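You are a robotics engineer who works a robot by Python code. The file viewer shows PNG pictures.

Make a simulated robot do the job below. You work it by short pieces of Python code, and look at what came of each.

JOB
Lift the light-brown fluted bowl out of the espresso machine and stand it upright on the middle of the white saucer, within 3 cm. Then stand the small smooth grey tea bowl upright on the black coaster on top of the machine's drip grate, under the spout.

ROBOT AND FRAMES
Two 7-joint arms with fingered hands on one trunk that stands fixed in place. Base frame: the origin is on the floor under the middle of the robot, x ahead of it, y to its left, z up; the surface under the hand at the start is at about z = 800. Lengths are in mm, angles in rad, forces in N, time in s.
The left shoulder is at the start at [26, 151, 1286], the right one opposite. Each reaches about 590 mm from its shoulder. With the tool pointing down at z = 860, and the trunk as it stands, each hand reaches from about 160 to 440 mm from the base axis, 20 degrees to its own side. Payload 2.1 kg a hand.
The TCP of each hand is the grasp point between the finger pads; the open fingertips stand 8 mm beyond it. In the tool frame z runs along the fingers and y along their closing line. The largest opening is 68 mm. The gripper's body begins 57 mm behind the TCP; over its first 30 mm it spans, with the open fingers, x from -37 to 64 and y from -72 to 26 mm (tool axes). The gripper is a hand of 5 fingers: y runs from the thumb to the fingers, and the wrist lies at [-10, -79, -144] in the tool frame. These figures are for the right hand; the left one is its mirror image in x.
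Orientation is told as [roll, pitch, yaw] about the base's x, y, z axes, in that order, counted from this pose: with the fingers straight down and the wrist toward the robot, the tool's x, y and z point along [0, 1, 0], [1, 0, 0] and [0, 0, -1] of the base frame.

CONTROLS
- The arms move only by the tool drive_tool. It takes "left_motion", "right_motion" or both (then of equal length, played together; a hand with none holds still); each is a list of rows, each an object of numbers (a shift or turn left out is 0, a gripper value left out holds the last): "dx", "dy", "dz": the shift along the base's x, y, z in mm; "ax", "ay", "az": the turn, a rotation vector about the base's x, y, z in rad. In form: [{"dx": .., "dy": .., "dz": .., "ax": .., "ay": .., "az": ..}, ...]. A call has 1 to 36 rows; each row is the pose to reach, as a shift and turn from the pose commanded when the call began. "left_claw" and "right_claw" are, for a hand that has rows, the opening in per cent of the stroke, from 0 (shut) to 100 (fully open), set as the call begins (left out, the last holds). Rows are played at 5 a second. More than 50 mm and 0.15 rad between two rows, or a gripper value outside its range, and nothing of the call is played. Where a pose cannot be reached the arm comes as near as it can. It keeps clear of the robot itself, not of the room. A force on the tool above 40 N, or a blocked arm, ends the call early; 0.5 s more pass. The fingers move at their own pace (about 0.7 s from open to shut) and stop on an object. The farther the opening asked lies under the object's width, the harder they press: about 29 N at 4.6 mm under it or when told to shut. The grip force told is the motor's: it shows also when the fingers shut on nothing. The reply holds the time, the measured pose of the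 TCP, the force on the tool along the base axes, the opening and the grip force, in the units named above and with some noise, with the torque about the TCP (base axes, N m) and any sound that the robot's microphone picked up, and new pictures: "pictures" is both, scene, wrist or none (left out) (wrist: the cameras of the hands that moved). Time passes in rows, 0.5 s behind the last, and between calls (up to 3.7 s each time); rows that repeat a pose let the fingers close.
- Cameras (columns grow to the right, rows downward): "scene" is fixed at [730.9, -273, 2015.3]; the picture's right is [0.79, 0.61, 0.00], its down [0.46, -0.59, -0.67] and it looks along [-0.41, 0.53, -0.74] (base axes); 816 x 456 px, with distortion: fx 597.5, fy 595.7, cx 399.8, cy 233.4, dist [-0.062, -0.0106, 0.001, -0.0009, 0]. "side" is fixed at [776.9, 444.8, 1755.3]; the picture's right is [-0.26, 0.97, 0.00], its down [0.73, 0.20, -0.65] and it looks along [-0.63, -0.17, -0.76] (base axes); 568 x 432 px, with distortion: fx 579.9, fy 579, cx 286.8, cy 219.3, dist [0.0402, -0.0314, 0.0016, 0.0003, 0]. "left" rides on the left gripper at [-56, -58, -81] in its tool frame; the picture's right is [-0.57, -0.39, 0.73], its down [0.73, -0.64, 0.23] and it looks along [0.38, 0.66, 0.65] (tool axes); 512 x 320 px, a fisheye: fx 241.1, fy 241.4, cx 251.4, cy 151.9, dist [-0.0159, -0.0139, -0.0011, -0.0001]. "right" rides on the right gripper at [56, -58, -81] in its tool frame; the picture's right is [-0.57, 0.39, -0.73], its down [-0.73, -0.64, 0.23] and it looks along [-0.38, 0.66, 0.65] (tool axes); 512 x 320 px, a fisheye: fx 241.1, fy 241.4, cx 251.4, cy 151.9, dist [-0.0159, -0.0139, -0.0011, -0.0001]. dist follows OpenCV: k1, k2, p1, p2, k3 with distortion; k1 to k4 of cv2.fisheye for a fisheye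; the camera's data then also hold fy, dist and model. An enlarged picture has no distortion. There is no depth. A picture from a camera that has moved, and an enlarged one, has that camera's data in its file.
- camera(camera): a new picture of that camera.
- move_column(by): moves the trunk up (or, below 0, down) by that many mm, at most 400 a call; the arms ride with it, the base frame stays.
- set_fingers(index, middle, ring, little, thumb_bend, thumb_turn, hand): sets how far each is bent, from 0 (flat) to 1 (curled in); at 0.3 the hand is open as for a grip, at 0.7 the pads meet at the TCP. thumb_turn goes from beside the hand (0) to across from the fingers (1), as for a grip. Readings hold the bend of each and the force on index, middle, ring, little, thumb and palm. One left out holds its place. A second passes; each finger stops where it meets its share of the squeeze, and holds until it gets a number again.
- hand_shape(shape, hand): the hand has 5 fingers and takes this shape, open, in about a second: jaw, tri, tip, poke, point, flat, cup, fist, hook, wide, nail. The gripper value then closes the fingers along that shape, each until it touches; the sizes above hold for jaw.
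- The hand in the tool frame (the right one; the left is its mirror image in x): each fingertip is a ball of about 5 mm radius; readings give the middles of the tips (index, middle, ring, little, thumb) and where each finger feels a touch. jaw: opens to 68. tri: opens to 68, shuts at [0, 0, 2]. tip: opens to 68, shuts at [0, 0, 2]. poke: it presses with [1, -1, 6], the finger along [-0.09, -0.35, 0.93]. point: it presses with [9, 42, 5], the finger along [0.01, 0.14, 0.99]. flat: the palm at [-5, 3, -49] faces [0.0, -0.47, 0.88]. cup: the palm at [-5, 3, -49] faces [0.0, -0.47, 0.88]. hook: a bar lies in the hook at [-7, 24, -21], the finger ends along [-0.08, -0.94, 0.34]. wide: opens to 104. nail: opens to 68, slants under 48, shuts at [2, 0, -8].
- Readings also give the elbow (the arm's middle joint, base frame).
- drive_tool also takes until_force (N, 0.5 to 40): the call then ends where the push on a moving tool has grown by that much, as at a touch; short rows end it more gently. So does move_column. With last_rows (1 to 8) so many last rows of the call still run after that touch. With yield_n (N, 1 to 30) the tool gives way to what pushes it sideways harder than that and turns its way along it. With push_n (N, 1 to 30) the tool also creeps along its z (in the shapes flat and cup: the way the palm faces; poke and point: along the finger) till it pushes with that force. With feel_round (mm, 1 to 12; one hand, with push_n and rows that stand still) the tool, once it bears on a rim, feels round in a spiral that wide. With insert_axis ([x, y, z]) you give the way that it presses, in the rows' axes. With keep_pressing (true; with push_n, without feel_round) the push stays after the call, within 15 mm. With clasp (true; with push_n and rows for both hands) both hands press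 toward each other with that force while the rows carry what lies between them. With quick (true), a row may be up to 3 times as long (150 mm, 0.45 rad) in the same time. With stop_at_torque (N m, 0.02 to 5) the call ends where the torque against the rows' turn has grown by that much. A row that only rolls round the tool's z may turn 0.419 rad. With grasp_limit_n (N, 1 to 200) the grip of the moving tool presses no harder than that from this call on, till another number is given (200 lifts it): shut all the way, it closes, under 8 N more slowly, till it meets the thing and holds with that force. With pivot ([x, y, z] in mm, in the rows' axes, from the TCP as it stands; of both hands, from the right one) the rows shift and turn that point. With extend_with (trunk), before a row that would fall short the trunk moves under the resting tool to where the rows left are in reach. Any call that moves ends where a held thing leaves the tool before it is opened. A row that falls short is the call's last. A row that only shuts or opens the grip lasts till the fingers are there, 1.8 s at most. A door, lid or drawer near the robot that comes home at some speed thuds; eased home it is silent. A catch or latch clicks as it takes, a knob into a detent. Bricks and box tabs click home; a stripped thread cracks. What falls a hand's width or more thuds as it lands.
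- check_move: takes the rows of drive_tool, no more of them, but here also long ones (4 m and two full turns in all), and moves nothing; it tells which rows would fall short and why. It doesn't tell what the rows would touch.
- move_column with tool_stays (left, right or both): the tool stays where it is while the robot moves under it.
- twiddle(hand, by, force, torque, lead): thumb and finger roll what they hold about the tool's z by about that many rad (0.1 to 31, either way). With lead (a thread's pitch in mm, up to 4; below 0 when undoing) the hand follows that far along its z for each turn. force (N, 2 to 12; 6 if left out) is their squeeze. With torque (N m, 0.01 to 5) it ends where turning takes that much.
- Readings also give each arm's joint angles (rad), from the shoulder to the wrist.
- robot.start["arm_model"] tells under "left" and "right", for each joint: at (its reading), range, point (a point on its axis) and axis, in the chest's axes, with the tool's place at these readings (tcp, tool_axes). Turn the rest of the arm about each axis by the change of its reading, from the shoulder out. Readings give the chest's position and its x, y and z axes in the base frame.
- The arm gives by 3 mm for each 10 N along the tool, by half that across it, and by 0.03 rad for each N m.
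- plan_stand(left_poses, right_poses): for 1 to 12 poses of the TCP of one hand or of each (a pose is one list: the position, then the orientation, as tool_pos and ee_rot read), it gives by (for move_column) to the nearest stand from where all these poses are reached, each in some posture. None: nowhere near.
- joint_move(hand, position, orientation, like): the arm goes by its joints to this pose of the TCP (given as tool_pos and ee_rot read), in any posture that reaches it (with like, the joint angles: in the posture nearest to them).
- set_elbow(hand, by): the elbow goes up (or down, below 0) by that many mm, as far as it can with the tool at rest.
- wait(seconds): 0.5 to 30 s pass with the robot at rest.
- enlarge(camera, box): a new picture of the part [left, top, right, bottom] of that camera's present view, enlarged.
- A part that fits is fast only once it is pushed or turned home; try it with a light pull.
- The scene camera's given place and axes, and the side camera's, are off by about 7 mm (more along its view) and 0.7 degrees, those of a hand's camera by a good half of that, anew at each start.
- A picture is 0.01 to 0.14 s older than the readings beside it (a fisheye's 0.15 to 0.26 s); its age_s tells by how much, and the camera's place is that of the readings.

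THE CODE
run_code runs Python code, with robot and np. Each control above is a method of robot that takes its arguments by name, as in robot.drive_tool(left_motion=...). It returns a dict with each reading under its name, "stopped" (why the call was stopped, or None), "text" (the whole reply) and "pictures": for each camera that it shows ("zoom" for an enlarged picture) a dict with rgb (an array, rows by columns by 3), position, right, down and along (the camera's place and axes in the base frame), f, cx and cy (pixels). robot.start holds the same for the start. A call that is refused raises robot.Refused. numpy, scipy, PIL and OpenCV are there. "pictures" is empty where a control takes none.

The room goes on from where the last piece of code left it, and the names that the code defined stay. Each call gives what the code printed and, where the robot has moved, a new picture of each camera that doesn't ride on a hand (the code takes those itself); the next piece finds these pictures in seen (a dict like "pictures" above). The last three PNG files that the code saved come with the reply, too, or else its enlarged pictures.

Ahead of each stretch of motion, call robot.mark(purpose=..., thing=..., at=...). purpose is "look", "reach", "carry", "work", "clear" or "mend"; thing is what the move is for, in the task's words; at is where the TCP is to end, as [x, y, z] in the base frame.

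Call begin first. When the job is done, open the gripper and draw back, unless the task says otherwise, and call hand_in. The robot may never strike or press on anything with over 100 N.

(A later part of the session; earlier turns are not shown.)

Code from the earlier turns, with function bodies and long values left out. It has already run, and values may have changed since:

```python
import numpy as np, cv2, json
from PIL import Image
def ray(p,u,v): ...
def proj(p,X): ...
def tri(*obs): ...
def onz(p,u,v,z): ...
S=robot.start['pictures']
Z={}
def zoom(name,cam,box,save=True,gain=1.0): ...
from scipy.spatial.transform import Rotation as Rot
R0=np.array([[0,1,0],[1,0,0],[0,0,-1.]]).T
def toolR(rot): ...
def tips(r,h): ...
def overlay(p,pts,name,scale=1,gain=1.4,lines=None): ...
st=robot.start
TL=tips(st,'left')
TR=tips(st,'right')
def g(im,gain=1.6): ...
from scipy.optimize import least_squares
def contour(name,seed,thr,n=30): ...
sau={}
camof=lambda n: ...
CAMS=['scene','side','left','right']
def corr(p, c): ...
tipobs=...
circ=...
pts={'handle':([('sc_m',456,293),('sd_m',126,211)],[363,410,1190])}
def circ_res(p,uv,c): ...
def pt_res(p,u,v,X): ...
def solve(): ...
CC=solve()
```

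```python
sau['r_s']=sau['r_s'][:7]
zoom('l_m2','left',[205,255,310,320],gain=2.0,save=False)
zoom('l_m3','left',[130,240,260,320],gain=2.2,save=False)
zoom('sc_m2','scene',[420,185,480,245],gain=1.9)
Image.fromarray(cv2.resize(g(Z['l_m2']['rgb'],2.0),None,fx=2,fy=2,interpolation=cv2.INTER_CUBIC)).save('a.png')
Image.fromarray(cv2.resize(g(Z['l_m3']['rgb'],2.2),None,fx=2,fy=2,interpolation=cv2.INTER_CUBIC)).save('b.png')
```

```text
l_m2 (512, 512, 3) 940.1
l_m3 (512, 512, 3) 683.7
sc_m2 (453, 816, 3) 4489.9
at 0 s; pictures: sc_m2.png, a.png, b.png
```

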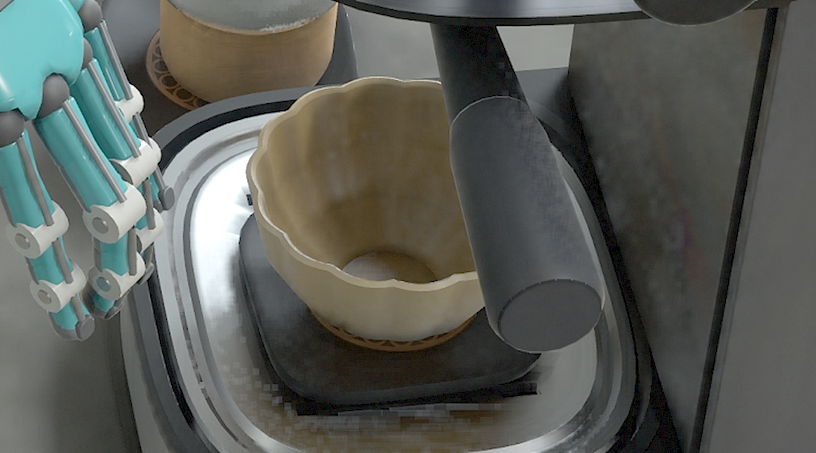

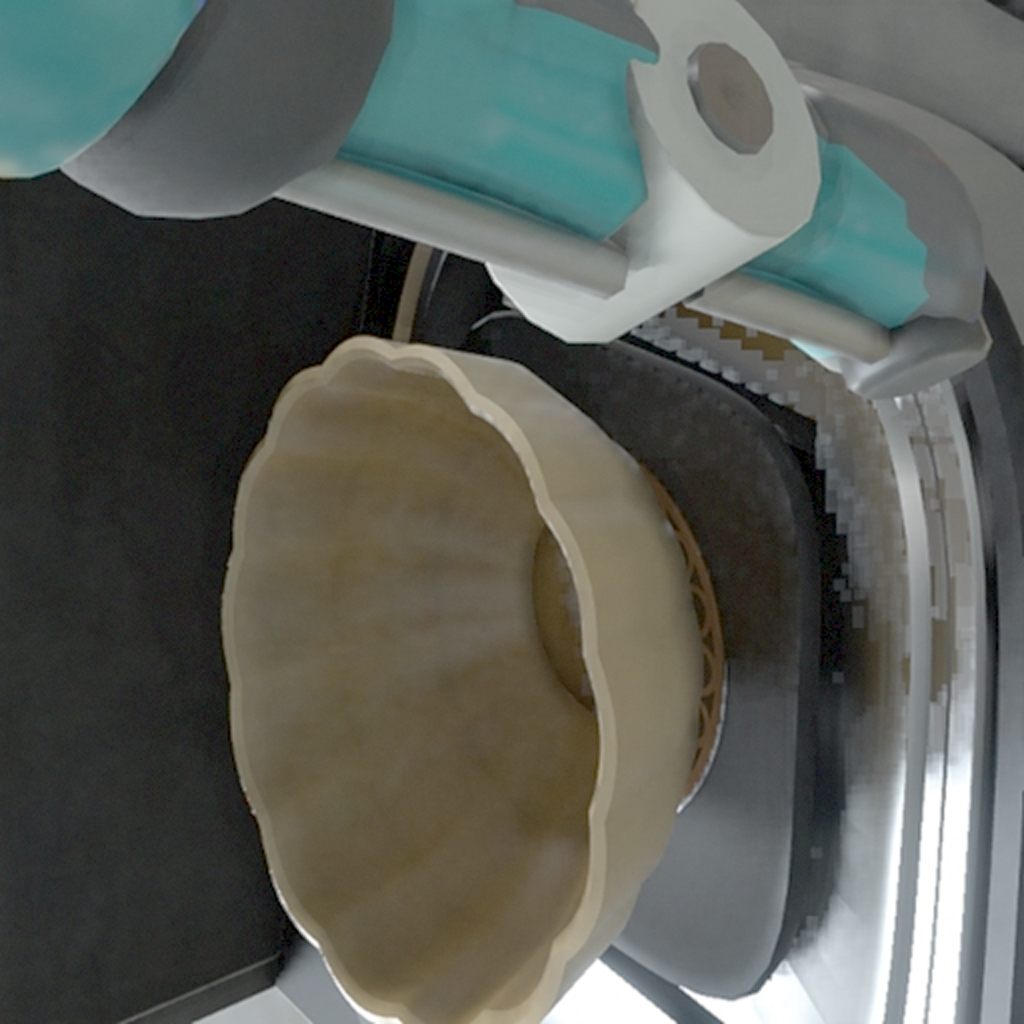

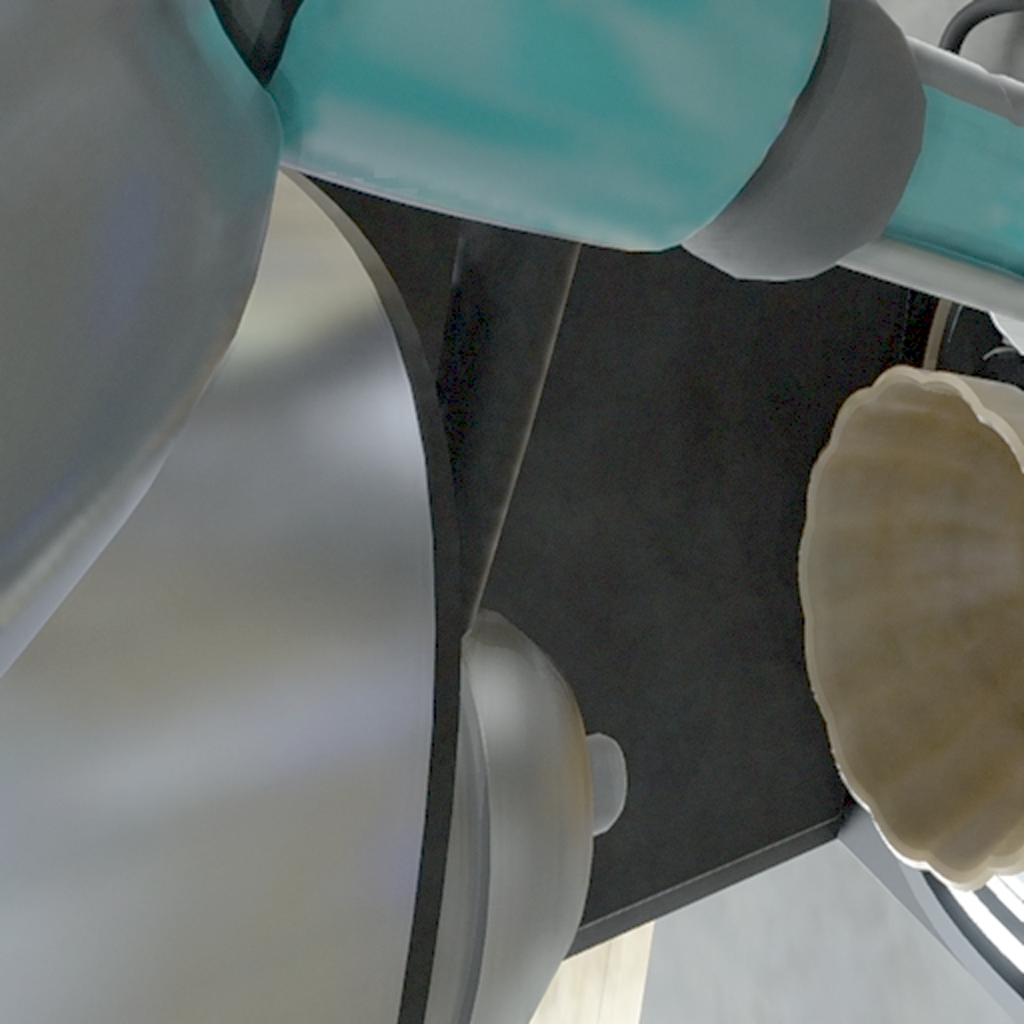

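```python
h=lambda L:[(u/2,v/2) for u,v in L]
circ['frim']=({'sc_m2':[(251,172),(265,130),(300,100),(350,82),(410,80),(263,220),(300,258),(350,279),(420,287),(470,276)],
'l_m2':h([(232,600),(245,490),(290,395),(365,345),(440,365),(520,440),(575,560),(605,720),(595,900),(530,1010),(350,990),(285,895),(245,770)]),
'sd_m':[(337,200),(345,165),(345,235),(375,270),(420,294),(460,303)]},[290,500,1130,45])
circ['ffloor']=({'sc_m2':[(343,268),(360,255),(386,250),(415,258),(437,278)],'l_m2':h([(545,525),(532,580),(548,655),(590,707)]),'sd_m':[(389,268),(400,250),(425,243),(455,255),(470,280)]},[290,500,1090,15])
circ['inlay']=({'sc_m2':[(313,314),(345,340),(395,351),(440,344),(474,318)],'l_m2':h([(645,467),(690,530),(718,620),(722,700),(700,780)]),'sd_m':[(385,312),(415,331),(450,339)]},[290,500,1085,28])
CC=solve()
def P(n): return corr(Z[n],CC[camof(n)])
```

```text
sc_hl [0.6 0.7]
sc_hl [-1.2  1.6]
sc_hl [ 0.2 -1.2]
sc_hr [-1.  -0.2]
sc_hr [ 0.5 -0.5]
sc_hr [-0.   0.4]
sc_hr [-0.3  0.2]
sd_hl [ 0.3 -0.7]
sd_hl [0.9 0.1]
sd_hl [-0.  -0.8]
sd_hl [ 0.1 -0. ]
sd_hr [-0.9  0.6]
sd_hr [-0.9  0.5]
sd_hr [-0.2 -0.3]
sd_hr [1.7 0.7]
sd_hr [-0.2 -0.9]
l_f [0.4 0.6]
l_f [-0.3 -0.2]
l_f [ 0.4 -0.1]
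l_f [1.  0.1]
l_f [-1.1  0.1]
r_f [ 0.2 -0.3]
r_f [-0.1 -1.2]
r_f [-0.3 -0.1]
r_f [-1.  -0.3]
r_f [1.1 1.3]
grim sc_g 0.27 0.0
grim sd_g 0.32 0.0
grim l_g 0.4 0.02
grim r_g 0.22 0.0
grim [ 400.5  223.9 1064.8   38.8]
gfloor sc_g 0.12 -0.09
gfloor sd_g 0.24 0.14
gfloor l_g 0.3 -0.15
gfloor r_g 0.3 0.17
gfloor [ 400.6  223.7 1025.4   15.1]
saucer sc_s 0.35 0.24
saucer sd_s 0.31 0.21
saucer l_s 0.44 -0.35
saucer r_s 0.21 -0.33
saucer [ 437.5  395.2 1042.7   73.8]
frim sc_m2 0.28 0.07
frim l_m2 0.38 -0.01
frim sd_m 0.35 -0.12
frim [ 268.6  522.8 1123.7   42.4]
ffloor sc_m2 0.3 -0.02
ffloor l_m2 0.22 -0.29
ffloor sd_m 0.18 0.23
ffloor [ 268.6  522.8 1079.5   15.4]
inlay sc_m2 0.19 0.07
inlay l_m2 0.14 -0.04
inlay sd_m 0.28 -0.05
inlay [ 267.6  527.  1077.1   26.9]
handle sc_m [0.1 0.2]
handle sd_m [ 0.1 -0.2]
handle [ 379.5  413.3 1228.8]
at 0 s; pictures: none, as the robot has not moved
```

```python
zoom('sc_all','scene',[290,60,630,400],save=False)
zoom('sc_M','scene',[400,80,550,280],save=False)
Z['sd_0']=S['side'];Z['sc_0']=S['scene'];Z['l_0']=S['left'];Z['r_0']=S['right']
def ortho(p,z,xr=(50,650),yr=(50,800),s=1.5,gain=1.6,grid=50):
    # rows: x descending ; cols: y descending (view from above with the robot at the bottom)
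    xs=np.arange(xr[1],xr[0],-1/s); ys=np.arange(yr[1],yr[0],-1/s)
    X,Y=np.meshgrid(xs,ys,indexing='ij')
    uv=proj(p,np.stack([X.ravel(),Y.ravel(),np.full(X.size,z)],1)).astype(np.float32)
    im=cv2.remap(g(p['rgb'],gain),uv[:,0].reshape(X.shape),uv[:,1].reshape(X.shape),cv2.INTER_CUBIC)
    im=np.ascontiguousarray(im)
    for x in range(int(np.ceil(xr[0]/grid))*grid,xr[1]+1,grid):
        r=int((xr[1]-x)*s); im[max(0,min(r,im.shape[0]-1)),::3]=(0,255,255); cv2.putText(im,str(x),(2,r-2),0,.4,(255,255,0))
    for y in range(int(np.ceil(yr[0]/grid))*grid,yr[1]+1,grid):
        c=int((yr[1]-y)*s); im[::3,max(0,min(c,im.shape[1]-1))]=(0,255,255); cv2.putText(im,str(y),(c+2,12),0,.4,(255,255,0))
    return im
Image.fromarray(ortho(P('sc_all'),1022)).save('a.png')
Image.fromarray(ortho(P('sd_0'),1022)).save('b.png')
Image.fromarray(cv2.resize(g(Z['sc_M']['rgb']),None,fx=2,fy=2,interpolation=cv2.INTER_CUBIC)).save('c.png')
```

```text
sc_all (453, 816, 3) 780.4
sc_M (453, 816, 3) 1336.5
at 0 s; pictures: a.png, b.png, c.png
```

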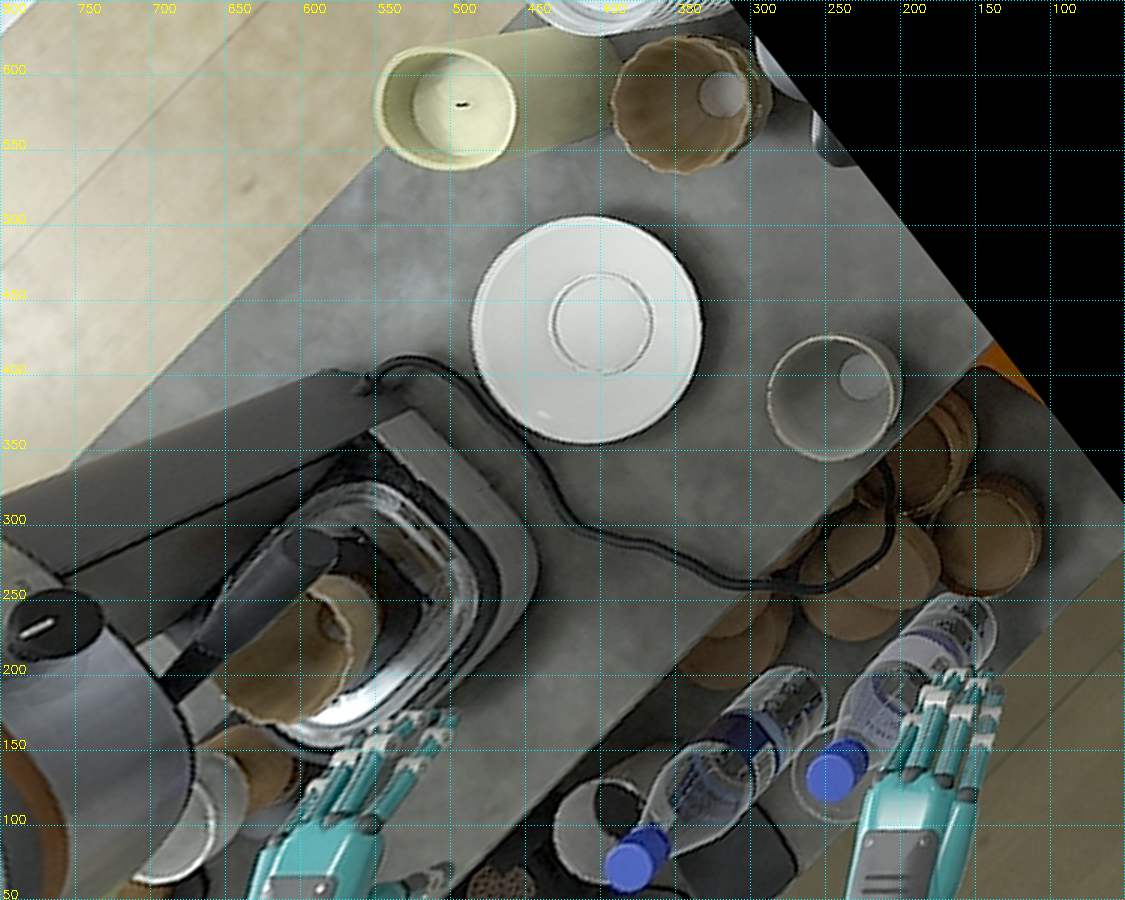

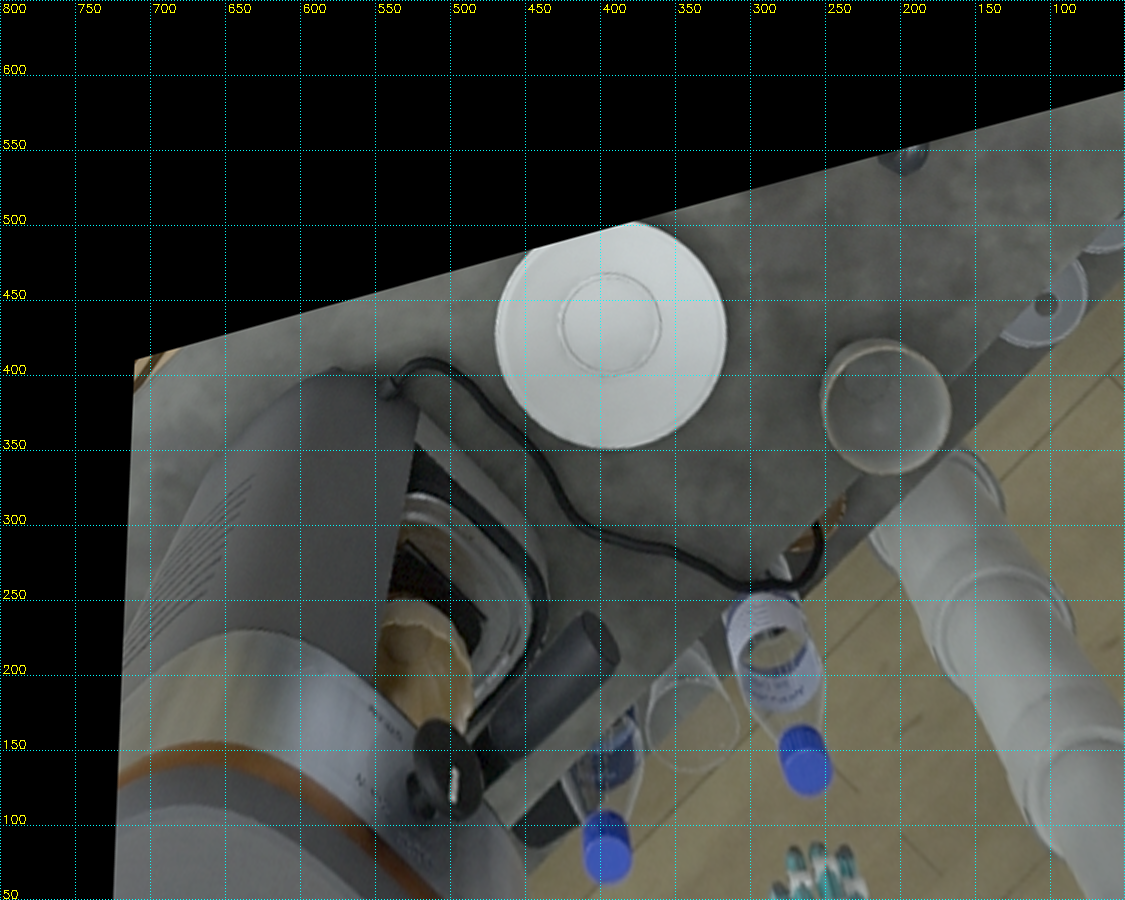

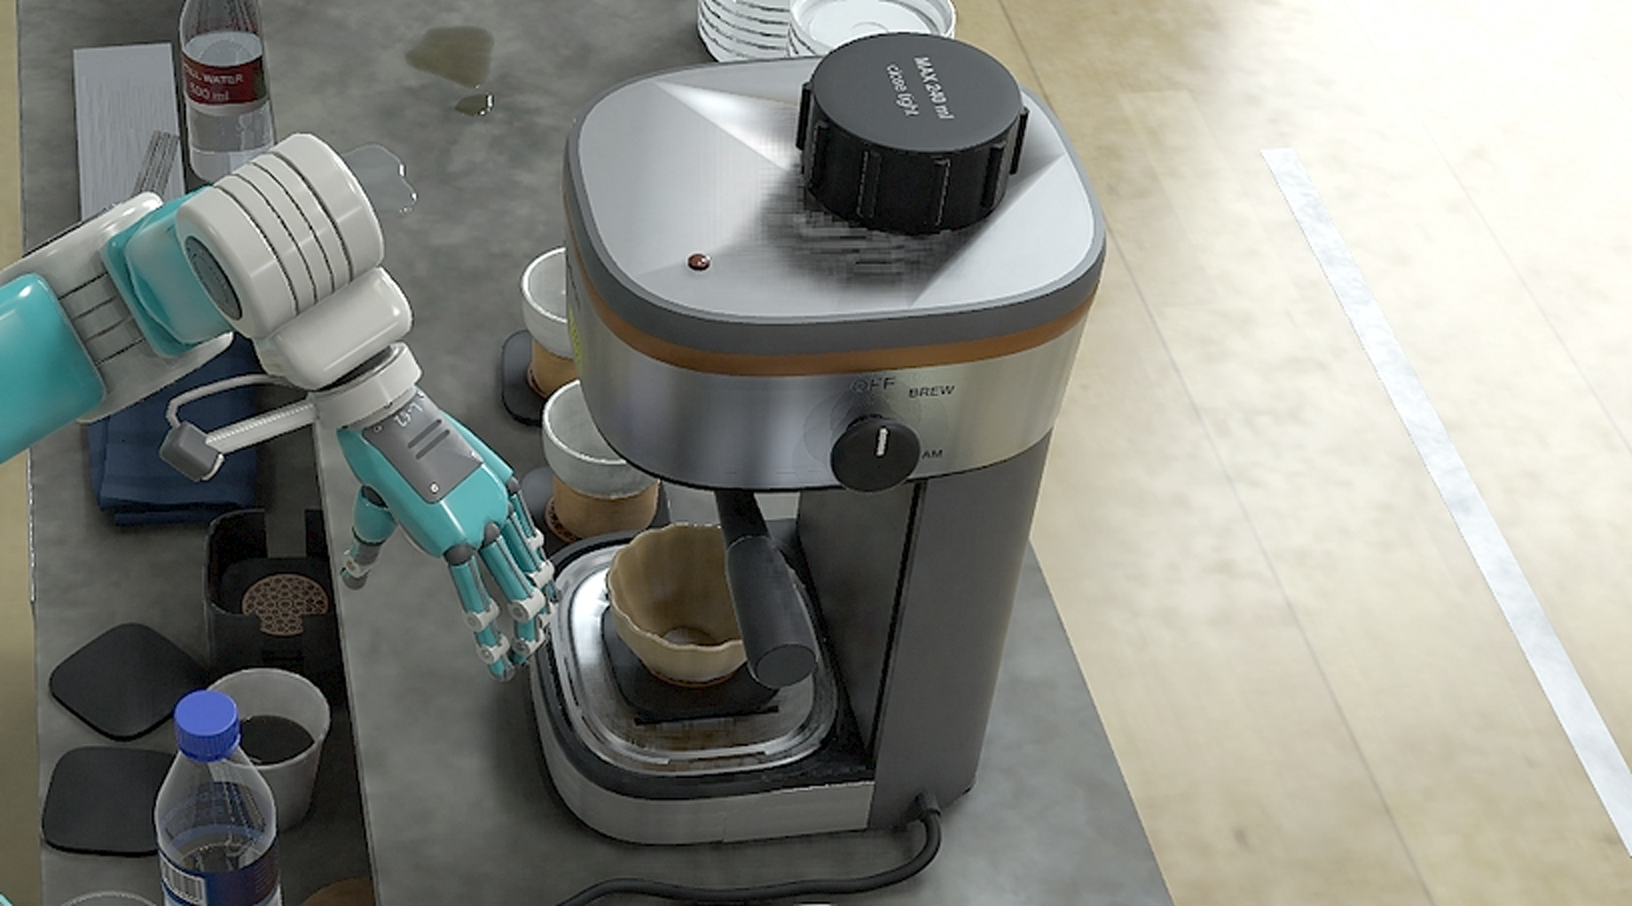

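```python
def profile(c,obs,zs):
    out=[]
    for z in zs:
        rr=[]
        for n,L in obs.items():
            rr.append(min(np.hypot(*(onz(P(n),u,v,z)[:2]-c)) for u,v in L))
        out.append((z,np.round(rr,1).tolist()))
    return out
for o in profile(np.array([268.6,522.8]),{'l_m2':h([(450,348),(520,365),(560,395),(600,425),(640,465),(680,545),(697,620),(700,700),(690,780),(665,850),(640,885),(620,930),(590,960),(560,1000)]),'sc_m2':[(255,222),(265,252),(285,283),(312,311),(350,334),(395,342),(440,335),(475,315)]},range(1124,1074,-4)): print(o)
for o in profile(np.array([400.5,223.9]),{'sc_g':[(243,285),(265,325),(300,360),(345,388),(400,397),(450,385),(500,357),(530,322)],'l_g':[(418,265),(412,310),(385,365),(340,410),(280,443),(210,458)],'sd_g':[(440,275),(420,315),(385,355),(340,384),(280,396),(220,385),(170,360)]},range(1065,1019,-4)): print(o)
RL=toolR(st['left_ee_rot']);pL=np.array(st['left_tool_pos'])
for nm,a,b in [('iMCP',(380,240),(193,70)),('iPIP',(413,328),(192,218)),('iDIP',(430,375),(192,298)),('mMCP',(424,207),(265,88)),('mPIP',(477,311),(242,263)),('mDIP',(482,368),(243,335)),('rPIP',(497,270),(309,245)),('lMCP',(457,140),(407,75)),('lPIP',(488,217),(379,205))]:
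    X,e=tri((P('sc_hl'),*a),(P('sd_hl'),*b)); print(nm,((X-pL)@RL).round(1),e)
for nm,a,b in [('tIP',(236,252),(605/2,735/2)),('tMCP',(250,213),(375/2,650/2))]:
    X,e=tri((P('sc_hl'),*a),(P('l_f'),*b)); print(nm,((X-pL)@RL).round(1),e)
print('knob',tri((P('sc_M'),882/2,441/2),(P('sd_m'),383,88)))
print('handle collar',tri((P('sc_m'),411,152),(P('sd_m'),305,122)))
print('lamp',tri((P('sc_M'),699/2,262/2),(P('sd_0'),439,133)))
# plan views at head underside heights
ims=[]
for z in (1245,1255):
    ims.append(np.hstack([ortho(P(n),z,(170,420),(380,640),1.6,1.8) for n in ('sc_M','sd_0','l_m')]))
Image.fromarray(np.vstack(ims)).save('a.png')
ims=[]
for z in (1077,1068):
    ims.append(np.hstack([ortho(P(n),z,(170,370),(420,620),2.2,2.0) for n in ('sc_m','sd_m','l_m')]))
Image.fromarray(np.vstack(ims)).save('b.png')
```

```text
(1124, [44.1, 45.1])
(1120, [42.9, 43.4])
(1116, [41.6, 42.0])
(1112, [40.5, 40.9])
(1108, [39.3, 40.1])
(1104, [37.5, 38.7])
(1100, [36.1, 36.6])
(1096, [34.5, 34.5])
(1092, [31.9, 32.1])
(1088, [28.8, 29.3])
(1084, [25.2, 26.1])
(1080, [21.7, 22.3])
(1076, [18.2, 18.6])
(1065, [41.6, 41.9, 42.0])
(1061, [40.5, 40.7, 40.8])
(1057, [39.3, 39.5, 39.6])
(1053, [38.1, 38.4, 38.6])
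(1049, [37.1, 37.5, 37.2])
(1045, [35.7, 35.6, 35.8])
(1041, [33.8, 33.7, 34.0])
(1037, [31.8, 31.7, 32.0])
(1033, [29.8, 29.7, 29.8])
(1029, [27.7, 27.6, 27.6])
(1025, [25.4, 25.6, 25.5])
(1021, [23.2, 23.6, 23.3])
iMCP [ -9.6  19.2 -52.4] [0.3, 0.3]
iPIP [ -7.2  29.2 -23.4] [0.2, 0.2]
iDIP [-5.8 34.4 -7. ] [0.7, 0.7]
mMCP [  5.8  22.1 -54.1] [0.1, 0.1]
mPIP [  6.4  40.5 -25.6] [0.7, 0.7]
mDIP [ 6.5 42.2 -6.1] [0.3, 0.3]
rPIP [ 18.8  37.4 -30.1] [0.2, 0.2]
lMCP [ 31.5  13.3 -55.3] [0.4, 0.4]
lPIP [ 30.2  26.  -33.8] [0.8, 0.8]
tIP [ -3.2 -34.9 -11.7] [1.2, 1.2]
tMCP [ -5.  -28.1 -32.5] [1.5, 1.5]
knob (array([ 375. ,  478.8, 1303.9]), [0.3, 0.3])
handle collar (array([ 329.4,  461.5, 1227.5]), [0.4, 0.4])
lamp (array([ 281.9,  476.5, 1351.5]), [0.2, 0.2])
at 0 s; pictures: a.png, b.png
```

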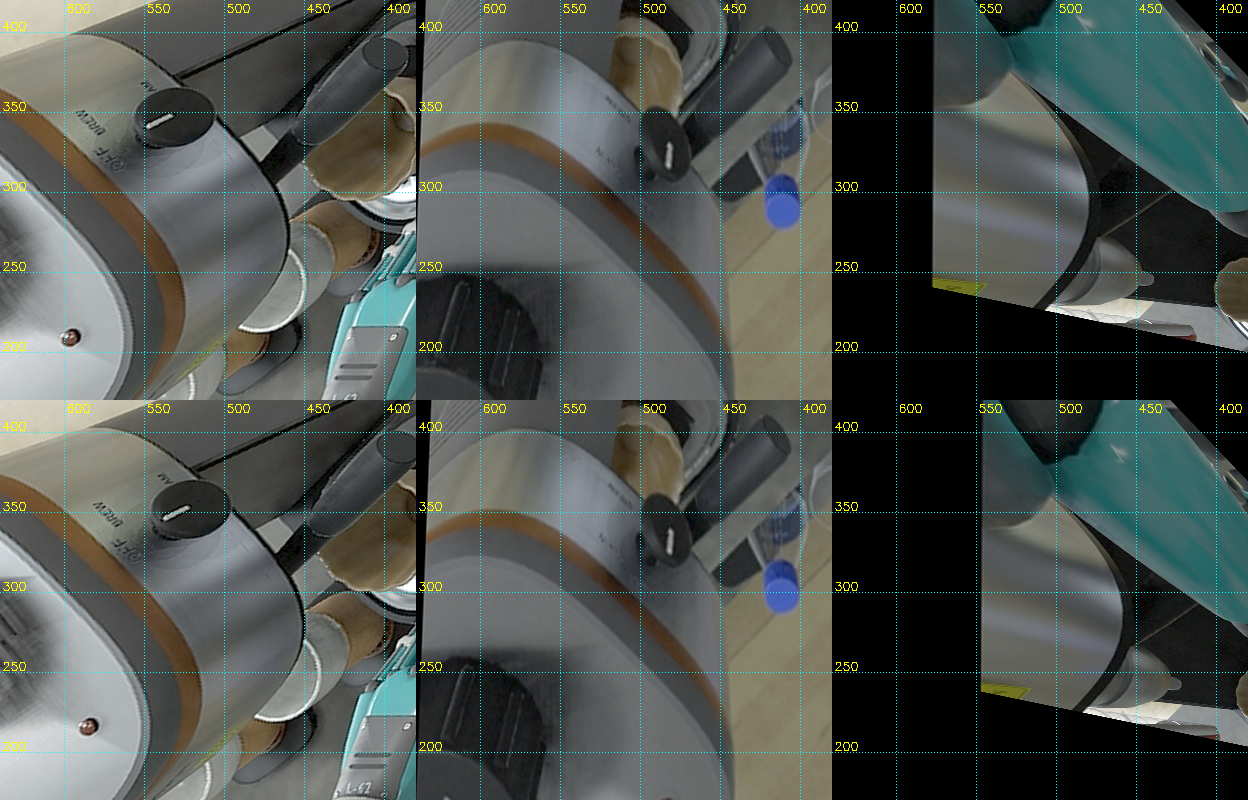

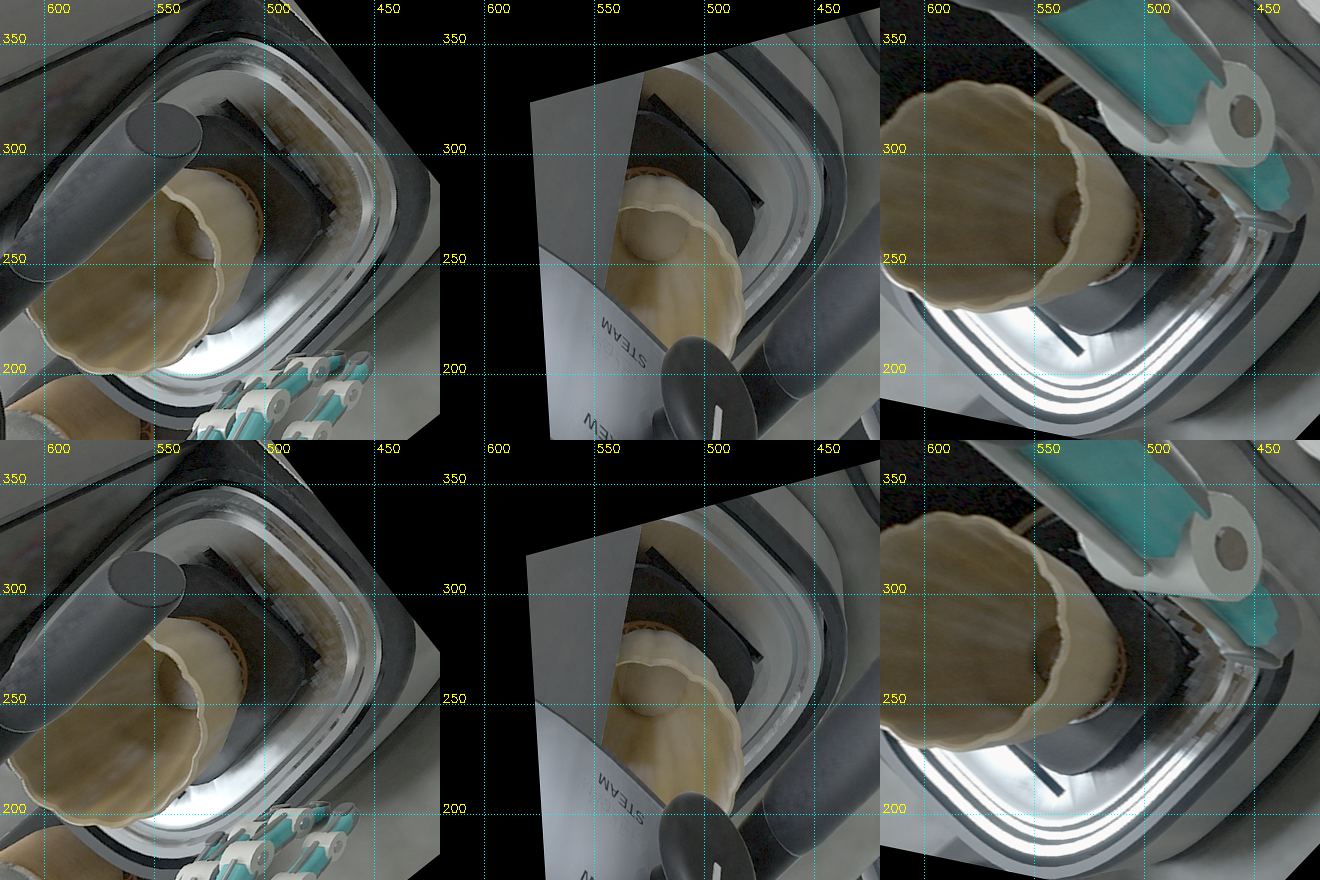

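```python
from scipy.interpolate import CubicSpline, PchipInterpolator
for nm,(u,v) in {'spout':(312,392),'pf bottom':(295,395),'pf side':(243,306)}.items():
    o,d=ray(P('l_m3'),u,v); t=(np.array([266,525])-o[:2])@d[:2]/(d[:2]@d[:2]); print(nm,(o+t*d).round(1))
circ['ring']=({'sc_s':[(432,170),(450,131),(496,118),(545,134),(568,178),(550,215),(500,229),(455,212)],'sd_s':[(323,298),(340,256),(385,240),(432,259),(451,300),(432,344),(388,360),(342,343)],'l_f':h([(607,335),(625,272),(682,240),(730,262),(745,315),(722,380),(668,410),(622,388)])},[437,395,1030,33])
import io,contextlib
buf=io.StringIO()
with contextlib.redirect_stdout(buf): CC=solve()
print('\n'.join(l for l in buf.getvalue().split('\n') if '[' in l and l.split()[0] in circ))
def Rtp(th,psi,roll=0): return Rot.from_euler('xyz',[roll,-np.radians(th),np.radians(psi)])
def U(psi): return np.array([np.cos(np.radians(psi)),np.sin(np.radians(psi)),0])
def V(psi): return np.array([-np.sin(np.radians(psi)),np.cos(np.radians(psi)),0])
def ZT(th,psi): return Rtp(th,psi).apply([0,0,-1])
cmd={'p':np.array(st['left_tool_pos'],float),'R':Rot.identity()}
def path(way,n,ease=True,start=None):
    """way: list of (pos,(th,psi)); a smooth curve from the commanded pose, n rows"""
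    s0=start or cmd
    e=s0['R'].as_euler('xyz')
    Q=[np.r_[s0['p'],-np.degrees(e[1]),np.degrees(e[2]),e[0]]]+[np.r_[p,a[0],a[1],a[2] if len(a)>2 else 0] for p,a in way]
    Q=np.array(Q); d=np.linalg.norm(np.diff(Q[:,:3],axis=0),axis=1)+1e-3
    s=np.r_[0,np.cumsum(d)]; f=PchipInterpolator(s,Q)
    t=np.arange(1,n+1)/n
    if ease: t=0.8*(0.5-0.5*np.cos(np.pi*t))+0.2*t
    return [(q[:3],Rtp(q[3],q[4],q[5])) for q in f(t*s[-1])]
def rows(poses,start=None):
    s0=start or cmd; out=[]
    for p,R in poses:
        d=p-s0['p']; a=(R*s0['R'].inv()).as_rotvec()
        out.append(dict(dx=float(d[0]),dy=float(d[1]),dz=float(d[2]),ax=float(a[0]),ay=float(a[1]),az=float(a[2])))
    return out
TH=26
cF=np.array([268.6,522.8,0]); cG=np.array([400.5,223.9,0]); cS=np.array([437.5,395.2,0]); cC=np.array([267.6,527.0,0])
zz=lambda z:np.array([0,0,z])
gF=cF-38.3*U(45)-1*V(45)+zz(1109.3)
gS=cS-38.3*U(32)-1*V(32)+zz(1062)
gG=cG-36.4*U(20)-1*V(20)+zz(1051.3)
gC=cC-36.4*U(45)-1*V(45)+zz(1106)
chk=[(gF-70*U(45)+zz(45),Rtp(TH,45)),(gF-25*ZT(TH,45),Rtp(TH,45)),(gF,Rtp(TH,45)),(gF+zz(18),Rtp(TH,45)),(gF+zz(18)-75*U(45)-30*V(45),Rtp(TH,43)),(gS+zz(40),Rtp(TH,32)),(gS,Rtp(TH,32)),(gS+zz(40),Rtp(TH,32)),(gG+zz(40),Rtp(TH,20)),(gG,Rtp(TH,20)),(gG+zz(70),Rtp(TH,20)),(gC-90*U(45)+zz(18),Rtp(TH,45)),(gC,Rtp(TH,45))]
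r=robot.check_move(left_motion=rows(chk)); print(r['text'])
print(robot.plan_stand(left_poses=[list(map(float,p))+list(map(float,R.as_euler('xyz'))) for p,R in chk[1:]])['text'])
```

```text
spout [ 259.   526.2 1194.9]
pf bottom [ 259.8  526.1 1201.2]
pf side [ 286.8  519.1 1218.5]
grim [ 400.5  223.8 1064.9   38.8]
gfloor [ 400.6  223.7 1025.5   15.1]
saucer [ 437.5  395.  1042.9   73.8]
frim [ 268.6  522.6 1123.9   42.4]
ffloor [ 268.7  522.6 1079.8   15.4]
inlay [ 267.7  526.8 1077.3   26.9]
ring [ 436.8  394.7 1029.2   34.1]
every row is in reach
left fingertips at the last pose, as now bent (base frame): [[269.0, 522.0, 1121.0], [262.0, 531.0, 1120.0], [253.0, 537.0, 1123.0], [241.0, 539.0, 1133.0], [217.0, 475.0, 1088.0]]
by: 0.0
at 0 s; pictures: scene, side
```

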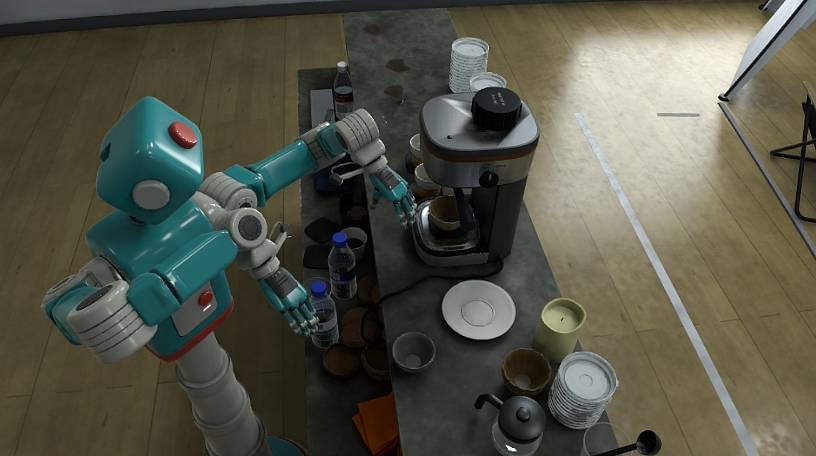

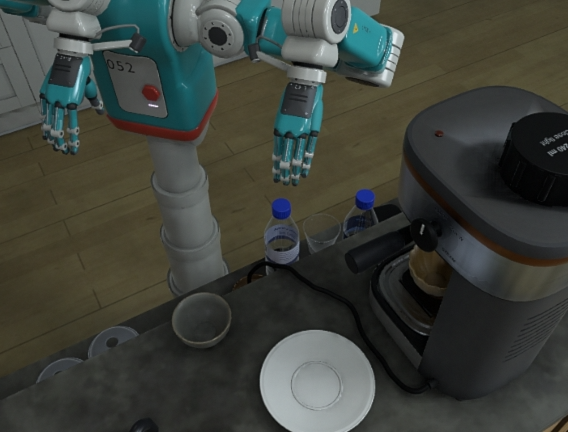

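```python
HAND=[((-4,22,2),7),((7,24,2),7),((18,39,0),7),((28,37,-12),7),((0,-22,1),7),((-7,26,-23),8),((6,38,-25),8),((19,38,-30),8),((-9,19,-52),10),((6,22,-54),10),((20,20,-55),10),((31,13,-55),10),((-3,-28,-32),12),((0,-15,-65),28),((10,-5,-70),28),((10,-45,-100),32),((10,-79,-144),52),((-56,-58,-81),22)]
def clear(poses,extra=[]):
    u45,v45=U(45),V(45); res={}
    for p,R in poses:
        M=R.as_matrix()@R0
        for c,rad in HAND+extra:
            X=p+M@np.array(c,float); u=(X-cC)@u45; v=(X-cC)@v45; z=X[2]
            def box(lo,hi):
                q=np.array([u,v,z]); return np.linalg.norm(np.maximum(0,np.maximum(np.array(lo)-q,q-np.array(hi))))
            a,b=np.array([265,524,1228.]),np.array([380,413,1229.]); t=np.clip((X-a)@(b-a)/((b-a)@(b-a)),0,1)
            D={'head':box([-68,-85,1254],[160,85,1400]),'tray':box([-75,-90,1000],[160,90,1077]),'column':box([65,-90,1000],[160,90,1400]),
               'handle':np.linalg.norm(X-a-t*(b-a))-16,'porta':np.hypot(max(0,np.hypot(X[0]-264,X[1]-525)-36),max(0,1203-z)),'spout':np.linalg.norm(X-[262,525,1198])-6}
            for k,d in D.items():
                if d-rad<res.get(k,(1e9,))[0]: res[k]=(round(d-rad,1),c)
    return res
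def show(r):
    for k in ['stopped','t','left_tool_pos','left_ee_rot','left_wrist_force','left_ft_torque','left_opening','left_gripper_force','left_finger forces','left_fingertips','left_joint angles','left_elbow']: print(k,r.get(k))
    for l in r['text'].split('\n'):
        if not l.startswith(('left_','right_','t:','chest','trunk')) or 'touch' in l: print('>',l)
def go(poses,**k):
    r=robot.drive_tool(left_motion=rows(poses),**k)
    if r['stopped']:
        cmd['p']=np.array(r['left_tool_pos'],float); cmd['R']=Rot.from_euler('xyz',r['left_ee_rot'])
    else: cmd['p'],cmd['R']=poses[-1]
    return r
pre=gF-42*U(45)+zz(30)
pp=path([(np.array([213,385,1190.]),(18,31)),(pre,(TH,45))],14)
print(clear(pp)); print(robot.check_move(left_motion=rows(pp))['text'])
robot.mark(purpose='reach',thing='light-brown fluted bowl',at=gF.round(1).tolist())
r=robot.hand_shape(shape='tri',hand='left'); print(r['left_fingertips'],r['left_bend'])
r=go(pp,left_claw=55,pictures='wrist'); show(r)
Z['l_1']=r['pictures']['left']
def ring(c,z,rad): 
    t=np.linspace(0,2*np.pi,60); return np.stack([c[0]+rad*np.cos(t),c[1]+rad*np.sin(t),np.full(60,z)],1)
zoom('l_1z','left',[150,60,400,310],save=False)
overlay(P('l_1z'),tips(r,'left'),'a.png',2,1.7,[ring(cF,1124,42.4),ring(cC,1077.3,27)])
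```

```text
{'head': (np.float64(37.3), (28, 37, -12)), 'tray': (np.float64(51.3), (0, -22, 1)), 'column': (np.float64(105.5), (18, 39, 0)), 'handle': (np.float64(50.4), (6, 38, -25)), 'porta': (np.float64(22.6), (19, 38, -30)), 'spout': (np.float64(43.4), (6, 38, -25))}
every row is in reach
left fingertips at the last pose, as now bent (base frame): [[239.0, 487.0, 1154.0], [232.0, 495.0, 1154.0], [223.0, 502.0, 1156.0], [211.0, 504.0, 1166.0], [187.0, 440.0, 1121.0]]
[[-5.2, 37.4, 1.9], [6.7, 39.1, 2.9], [16.6, -4.9, -32.8], [23.9, -6.4, -37.2], [-0.3, -39.6, 0.8]] [0.31, 0.3, 0.92, 0.92, 0.33, 0.97]
stopped None
t 4.9
left_tool_pos [209.7, 463.7, 1137.7]
left_ee_rot [0.003, -0.453, 0.783]
left_wrist_force [-0.1, 0.5, 0.5]
left_ft_torque [-0.03, -0.02, 0.0]
left_opening 37.4
left_gripper_force 0.1
left_finger forces [0.0, 0.0, 0.0, 0.0, 0.0, 0.0]
left_fingertips [[-6.9, 22.9, 3.6], [5.5, 23.9, 2.6], [16.4, -5.2, -35.9], [22.7, -4.6, -41.4], [0.7, -24.4, 2.3]]
left_joint angles [-0.295, 0.49, 1.108, 2.164, 0.513, -1.236, 0.169]
left_elbow [-18.8, 273.6, 1111.6]
> left joints allow a turn about the tool's z of: [3.665, -4.189]
l_1z (512, 512, 3) 353.3
at 5 s; pictures: scene, side, a.png
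```

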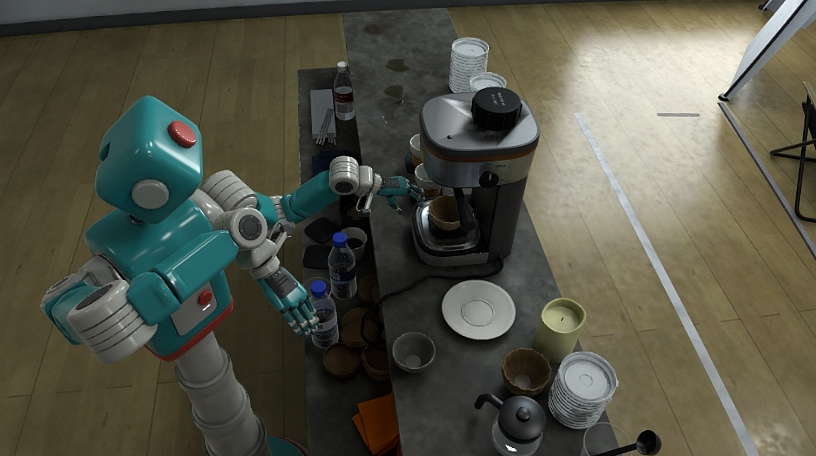

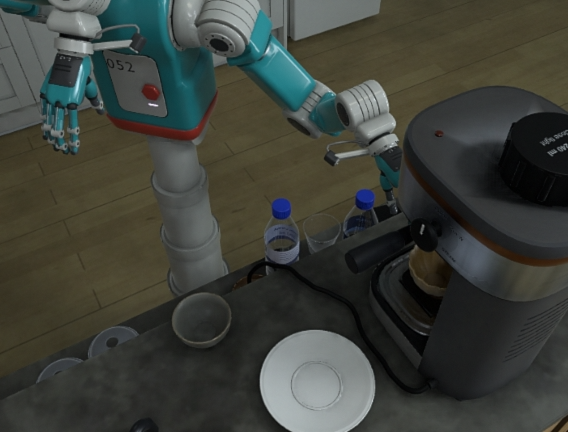

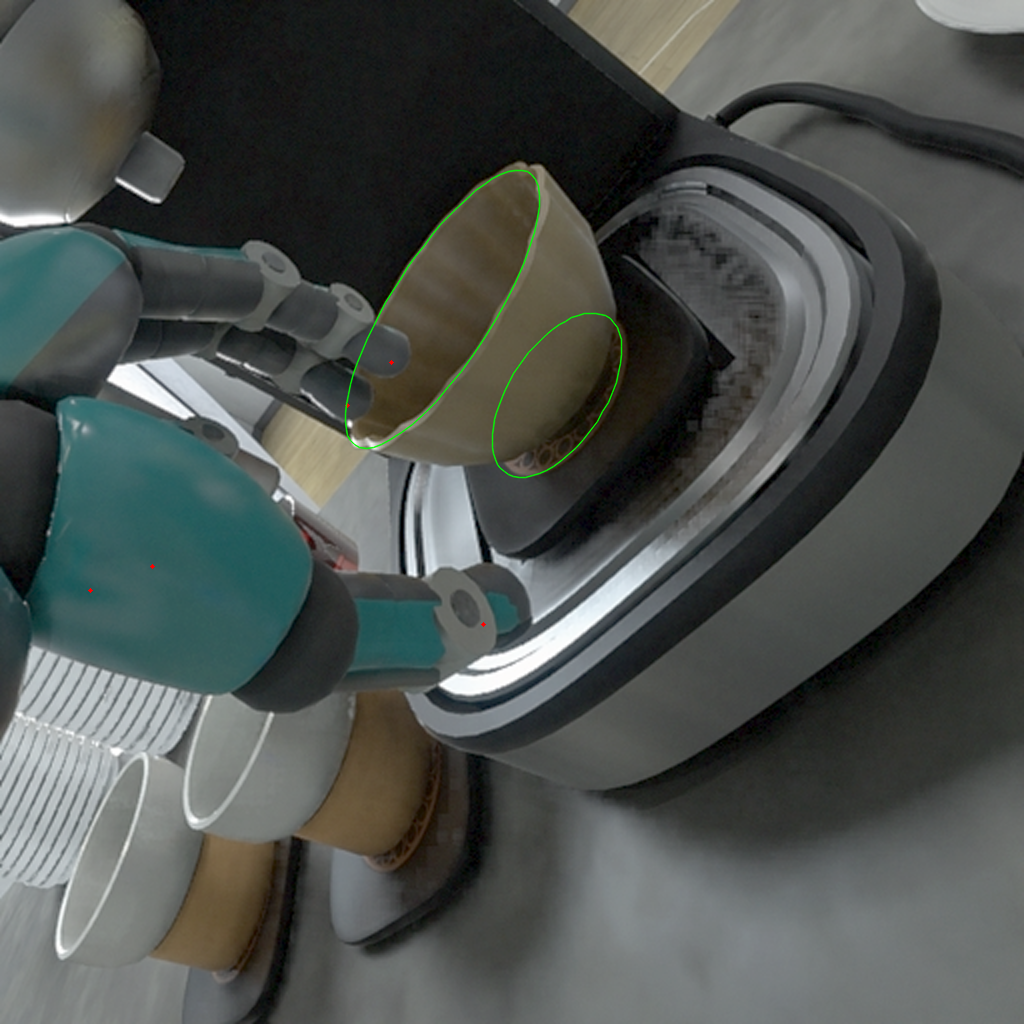

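```python
print(cmd['p'],Z['l_1']['position'],Z['l_1z']['position'])
r1=r
zoom('sc_h1','scene',[370,160,450,225],save=False)
zoom('l_h1','left',[170,110,290,230],save=False)
overlay(P('sc_h1'),tips(r1,'left'),'a.png',2,1.7)
overlay(P('l_h1'),tips(r1,'left'),'b.png',2,1.9)
print(Z['l_h1']['position'])
```

```text
[ 212.52643225  465.31221869 1139.3       ] [ 189.2  363.3 1184.3] [ 189.2  363.3 1184.3]
sc_h1 (453, 816, 3) 4141.8
l_h1 (512, 512, 3) 959.1
[ 189.2  363.3 1184.3]
at 5 s; pictures: a.png, b.png
```

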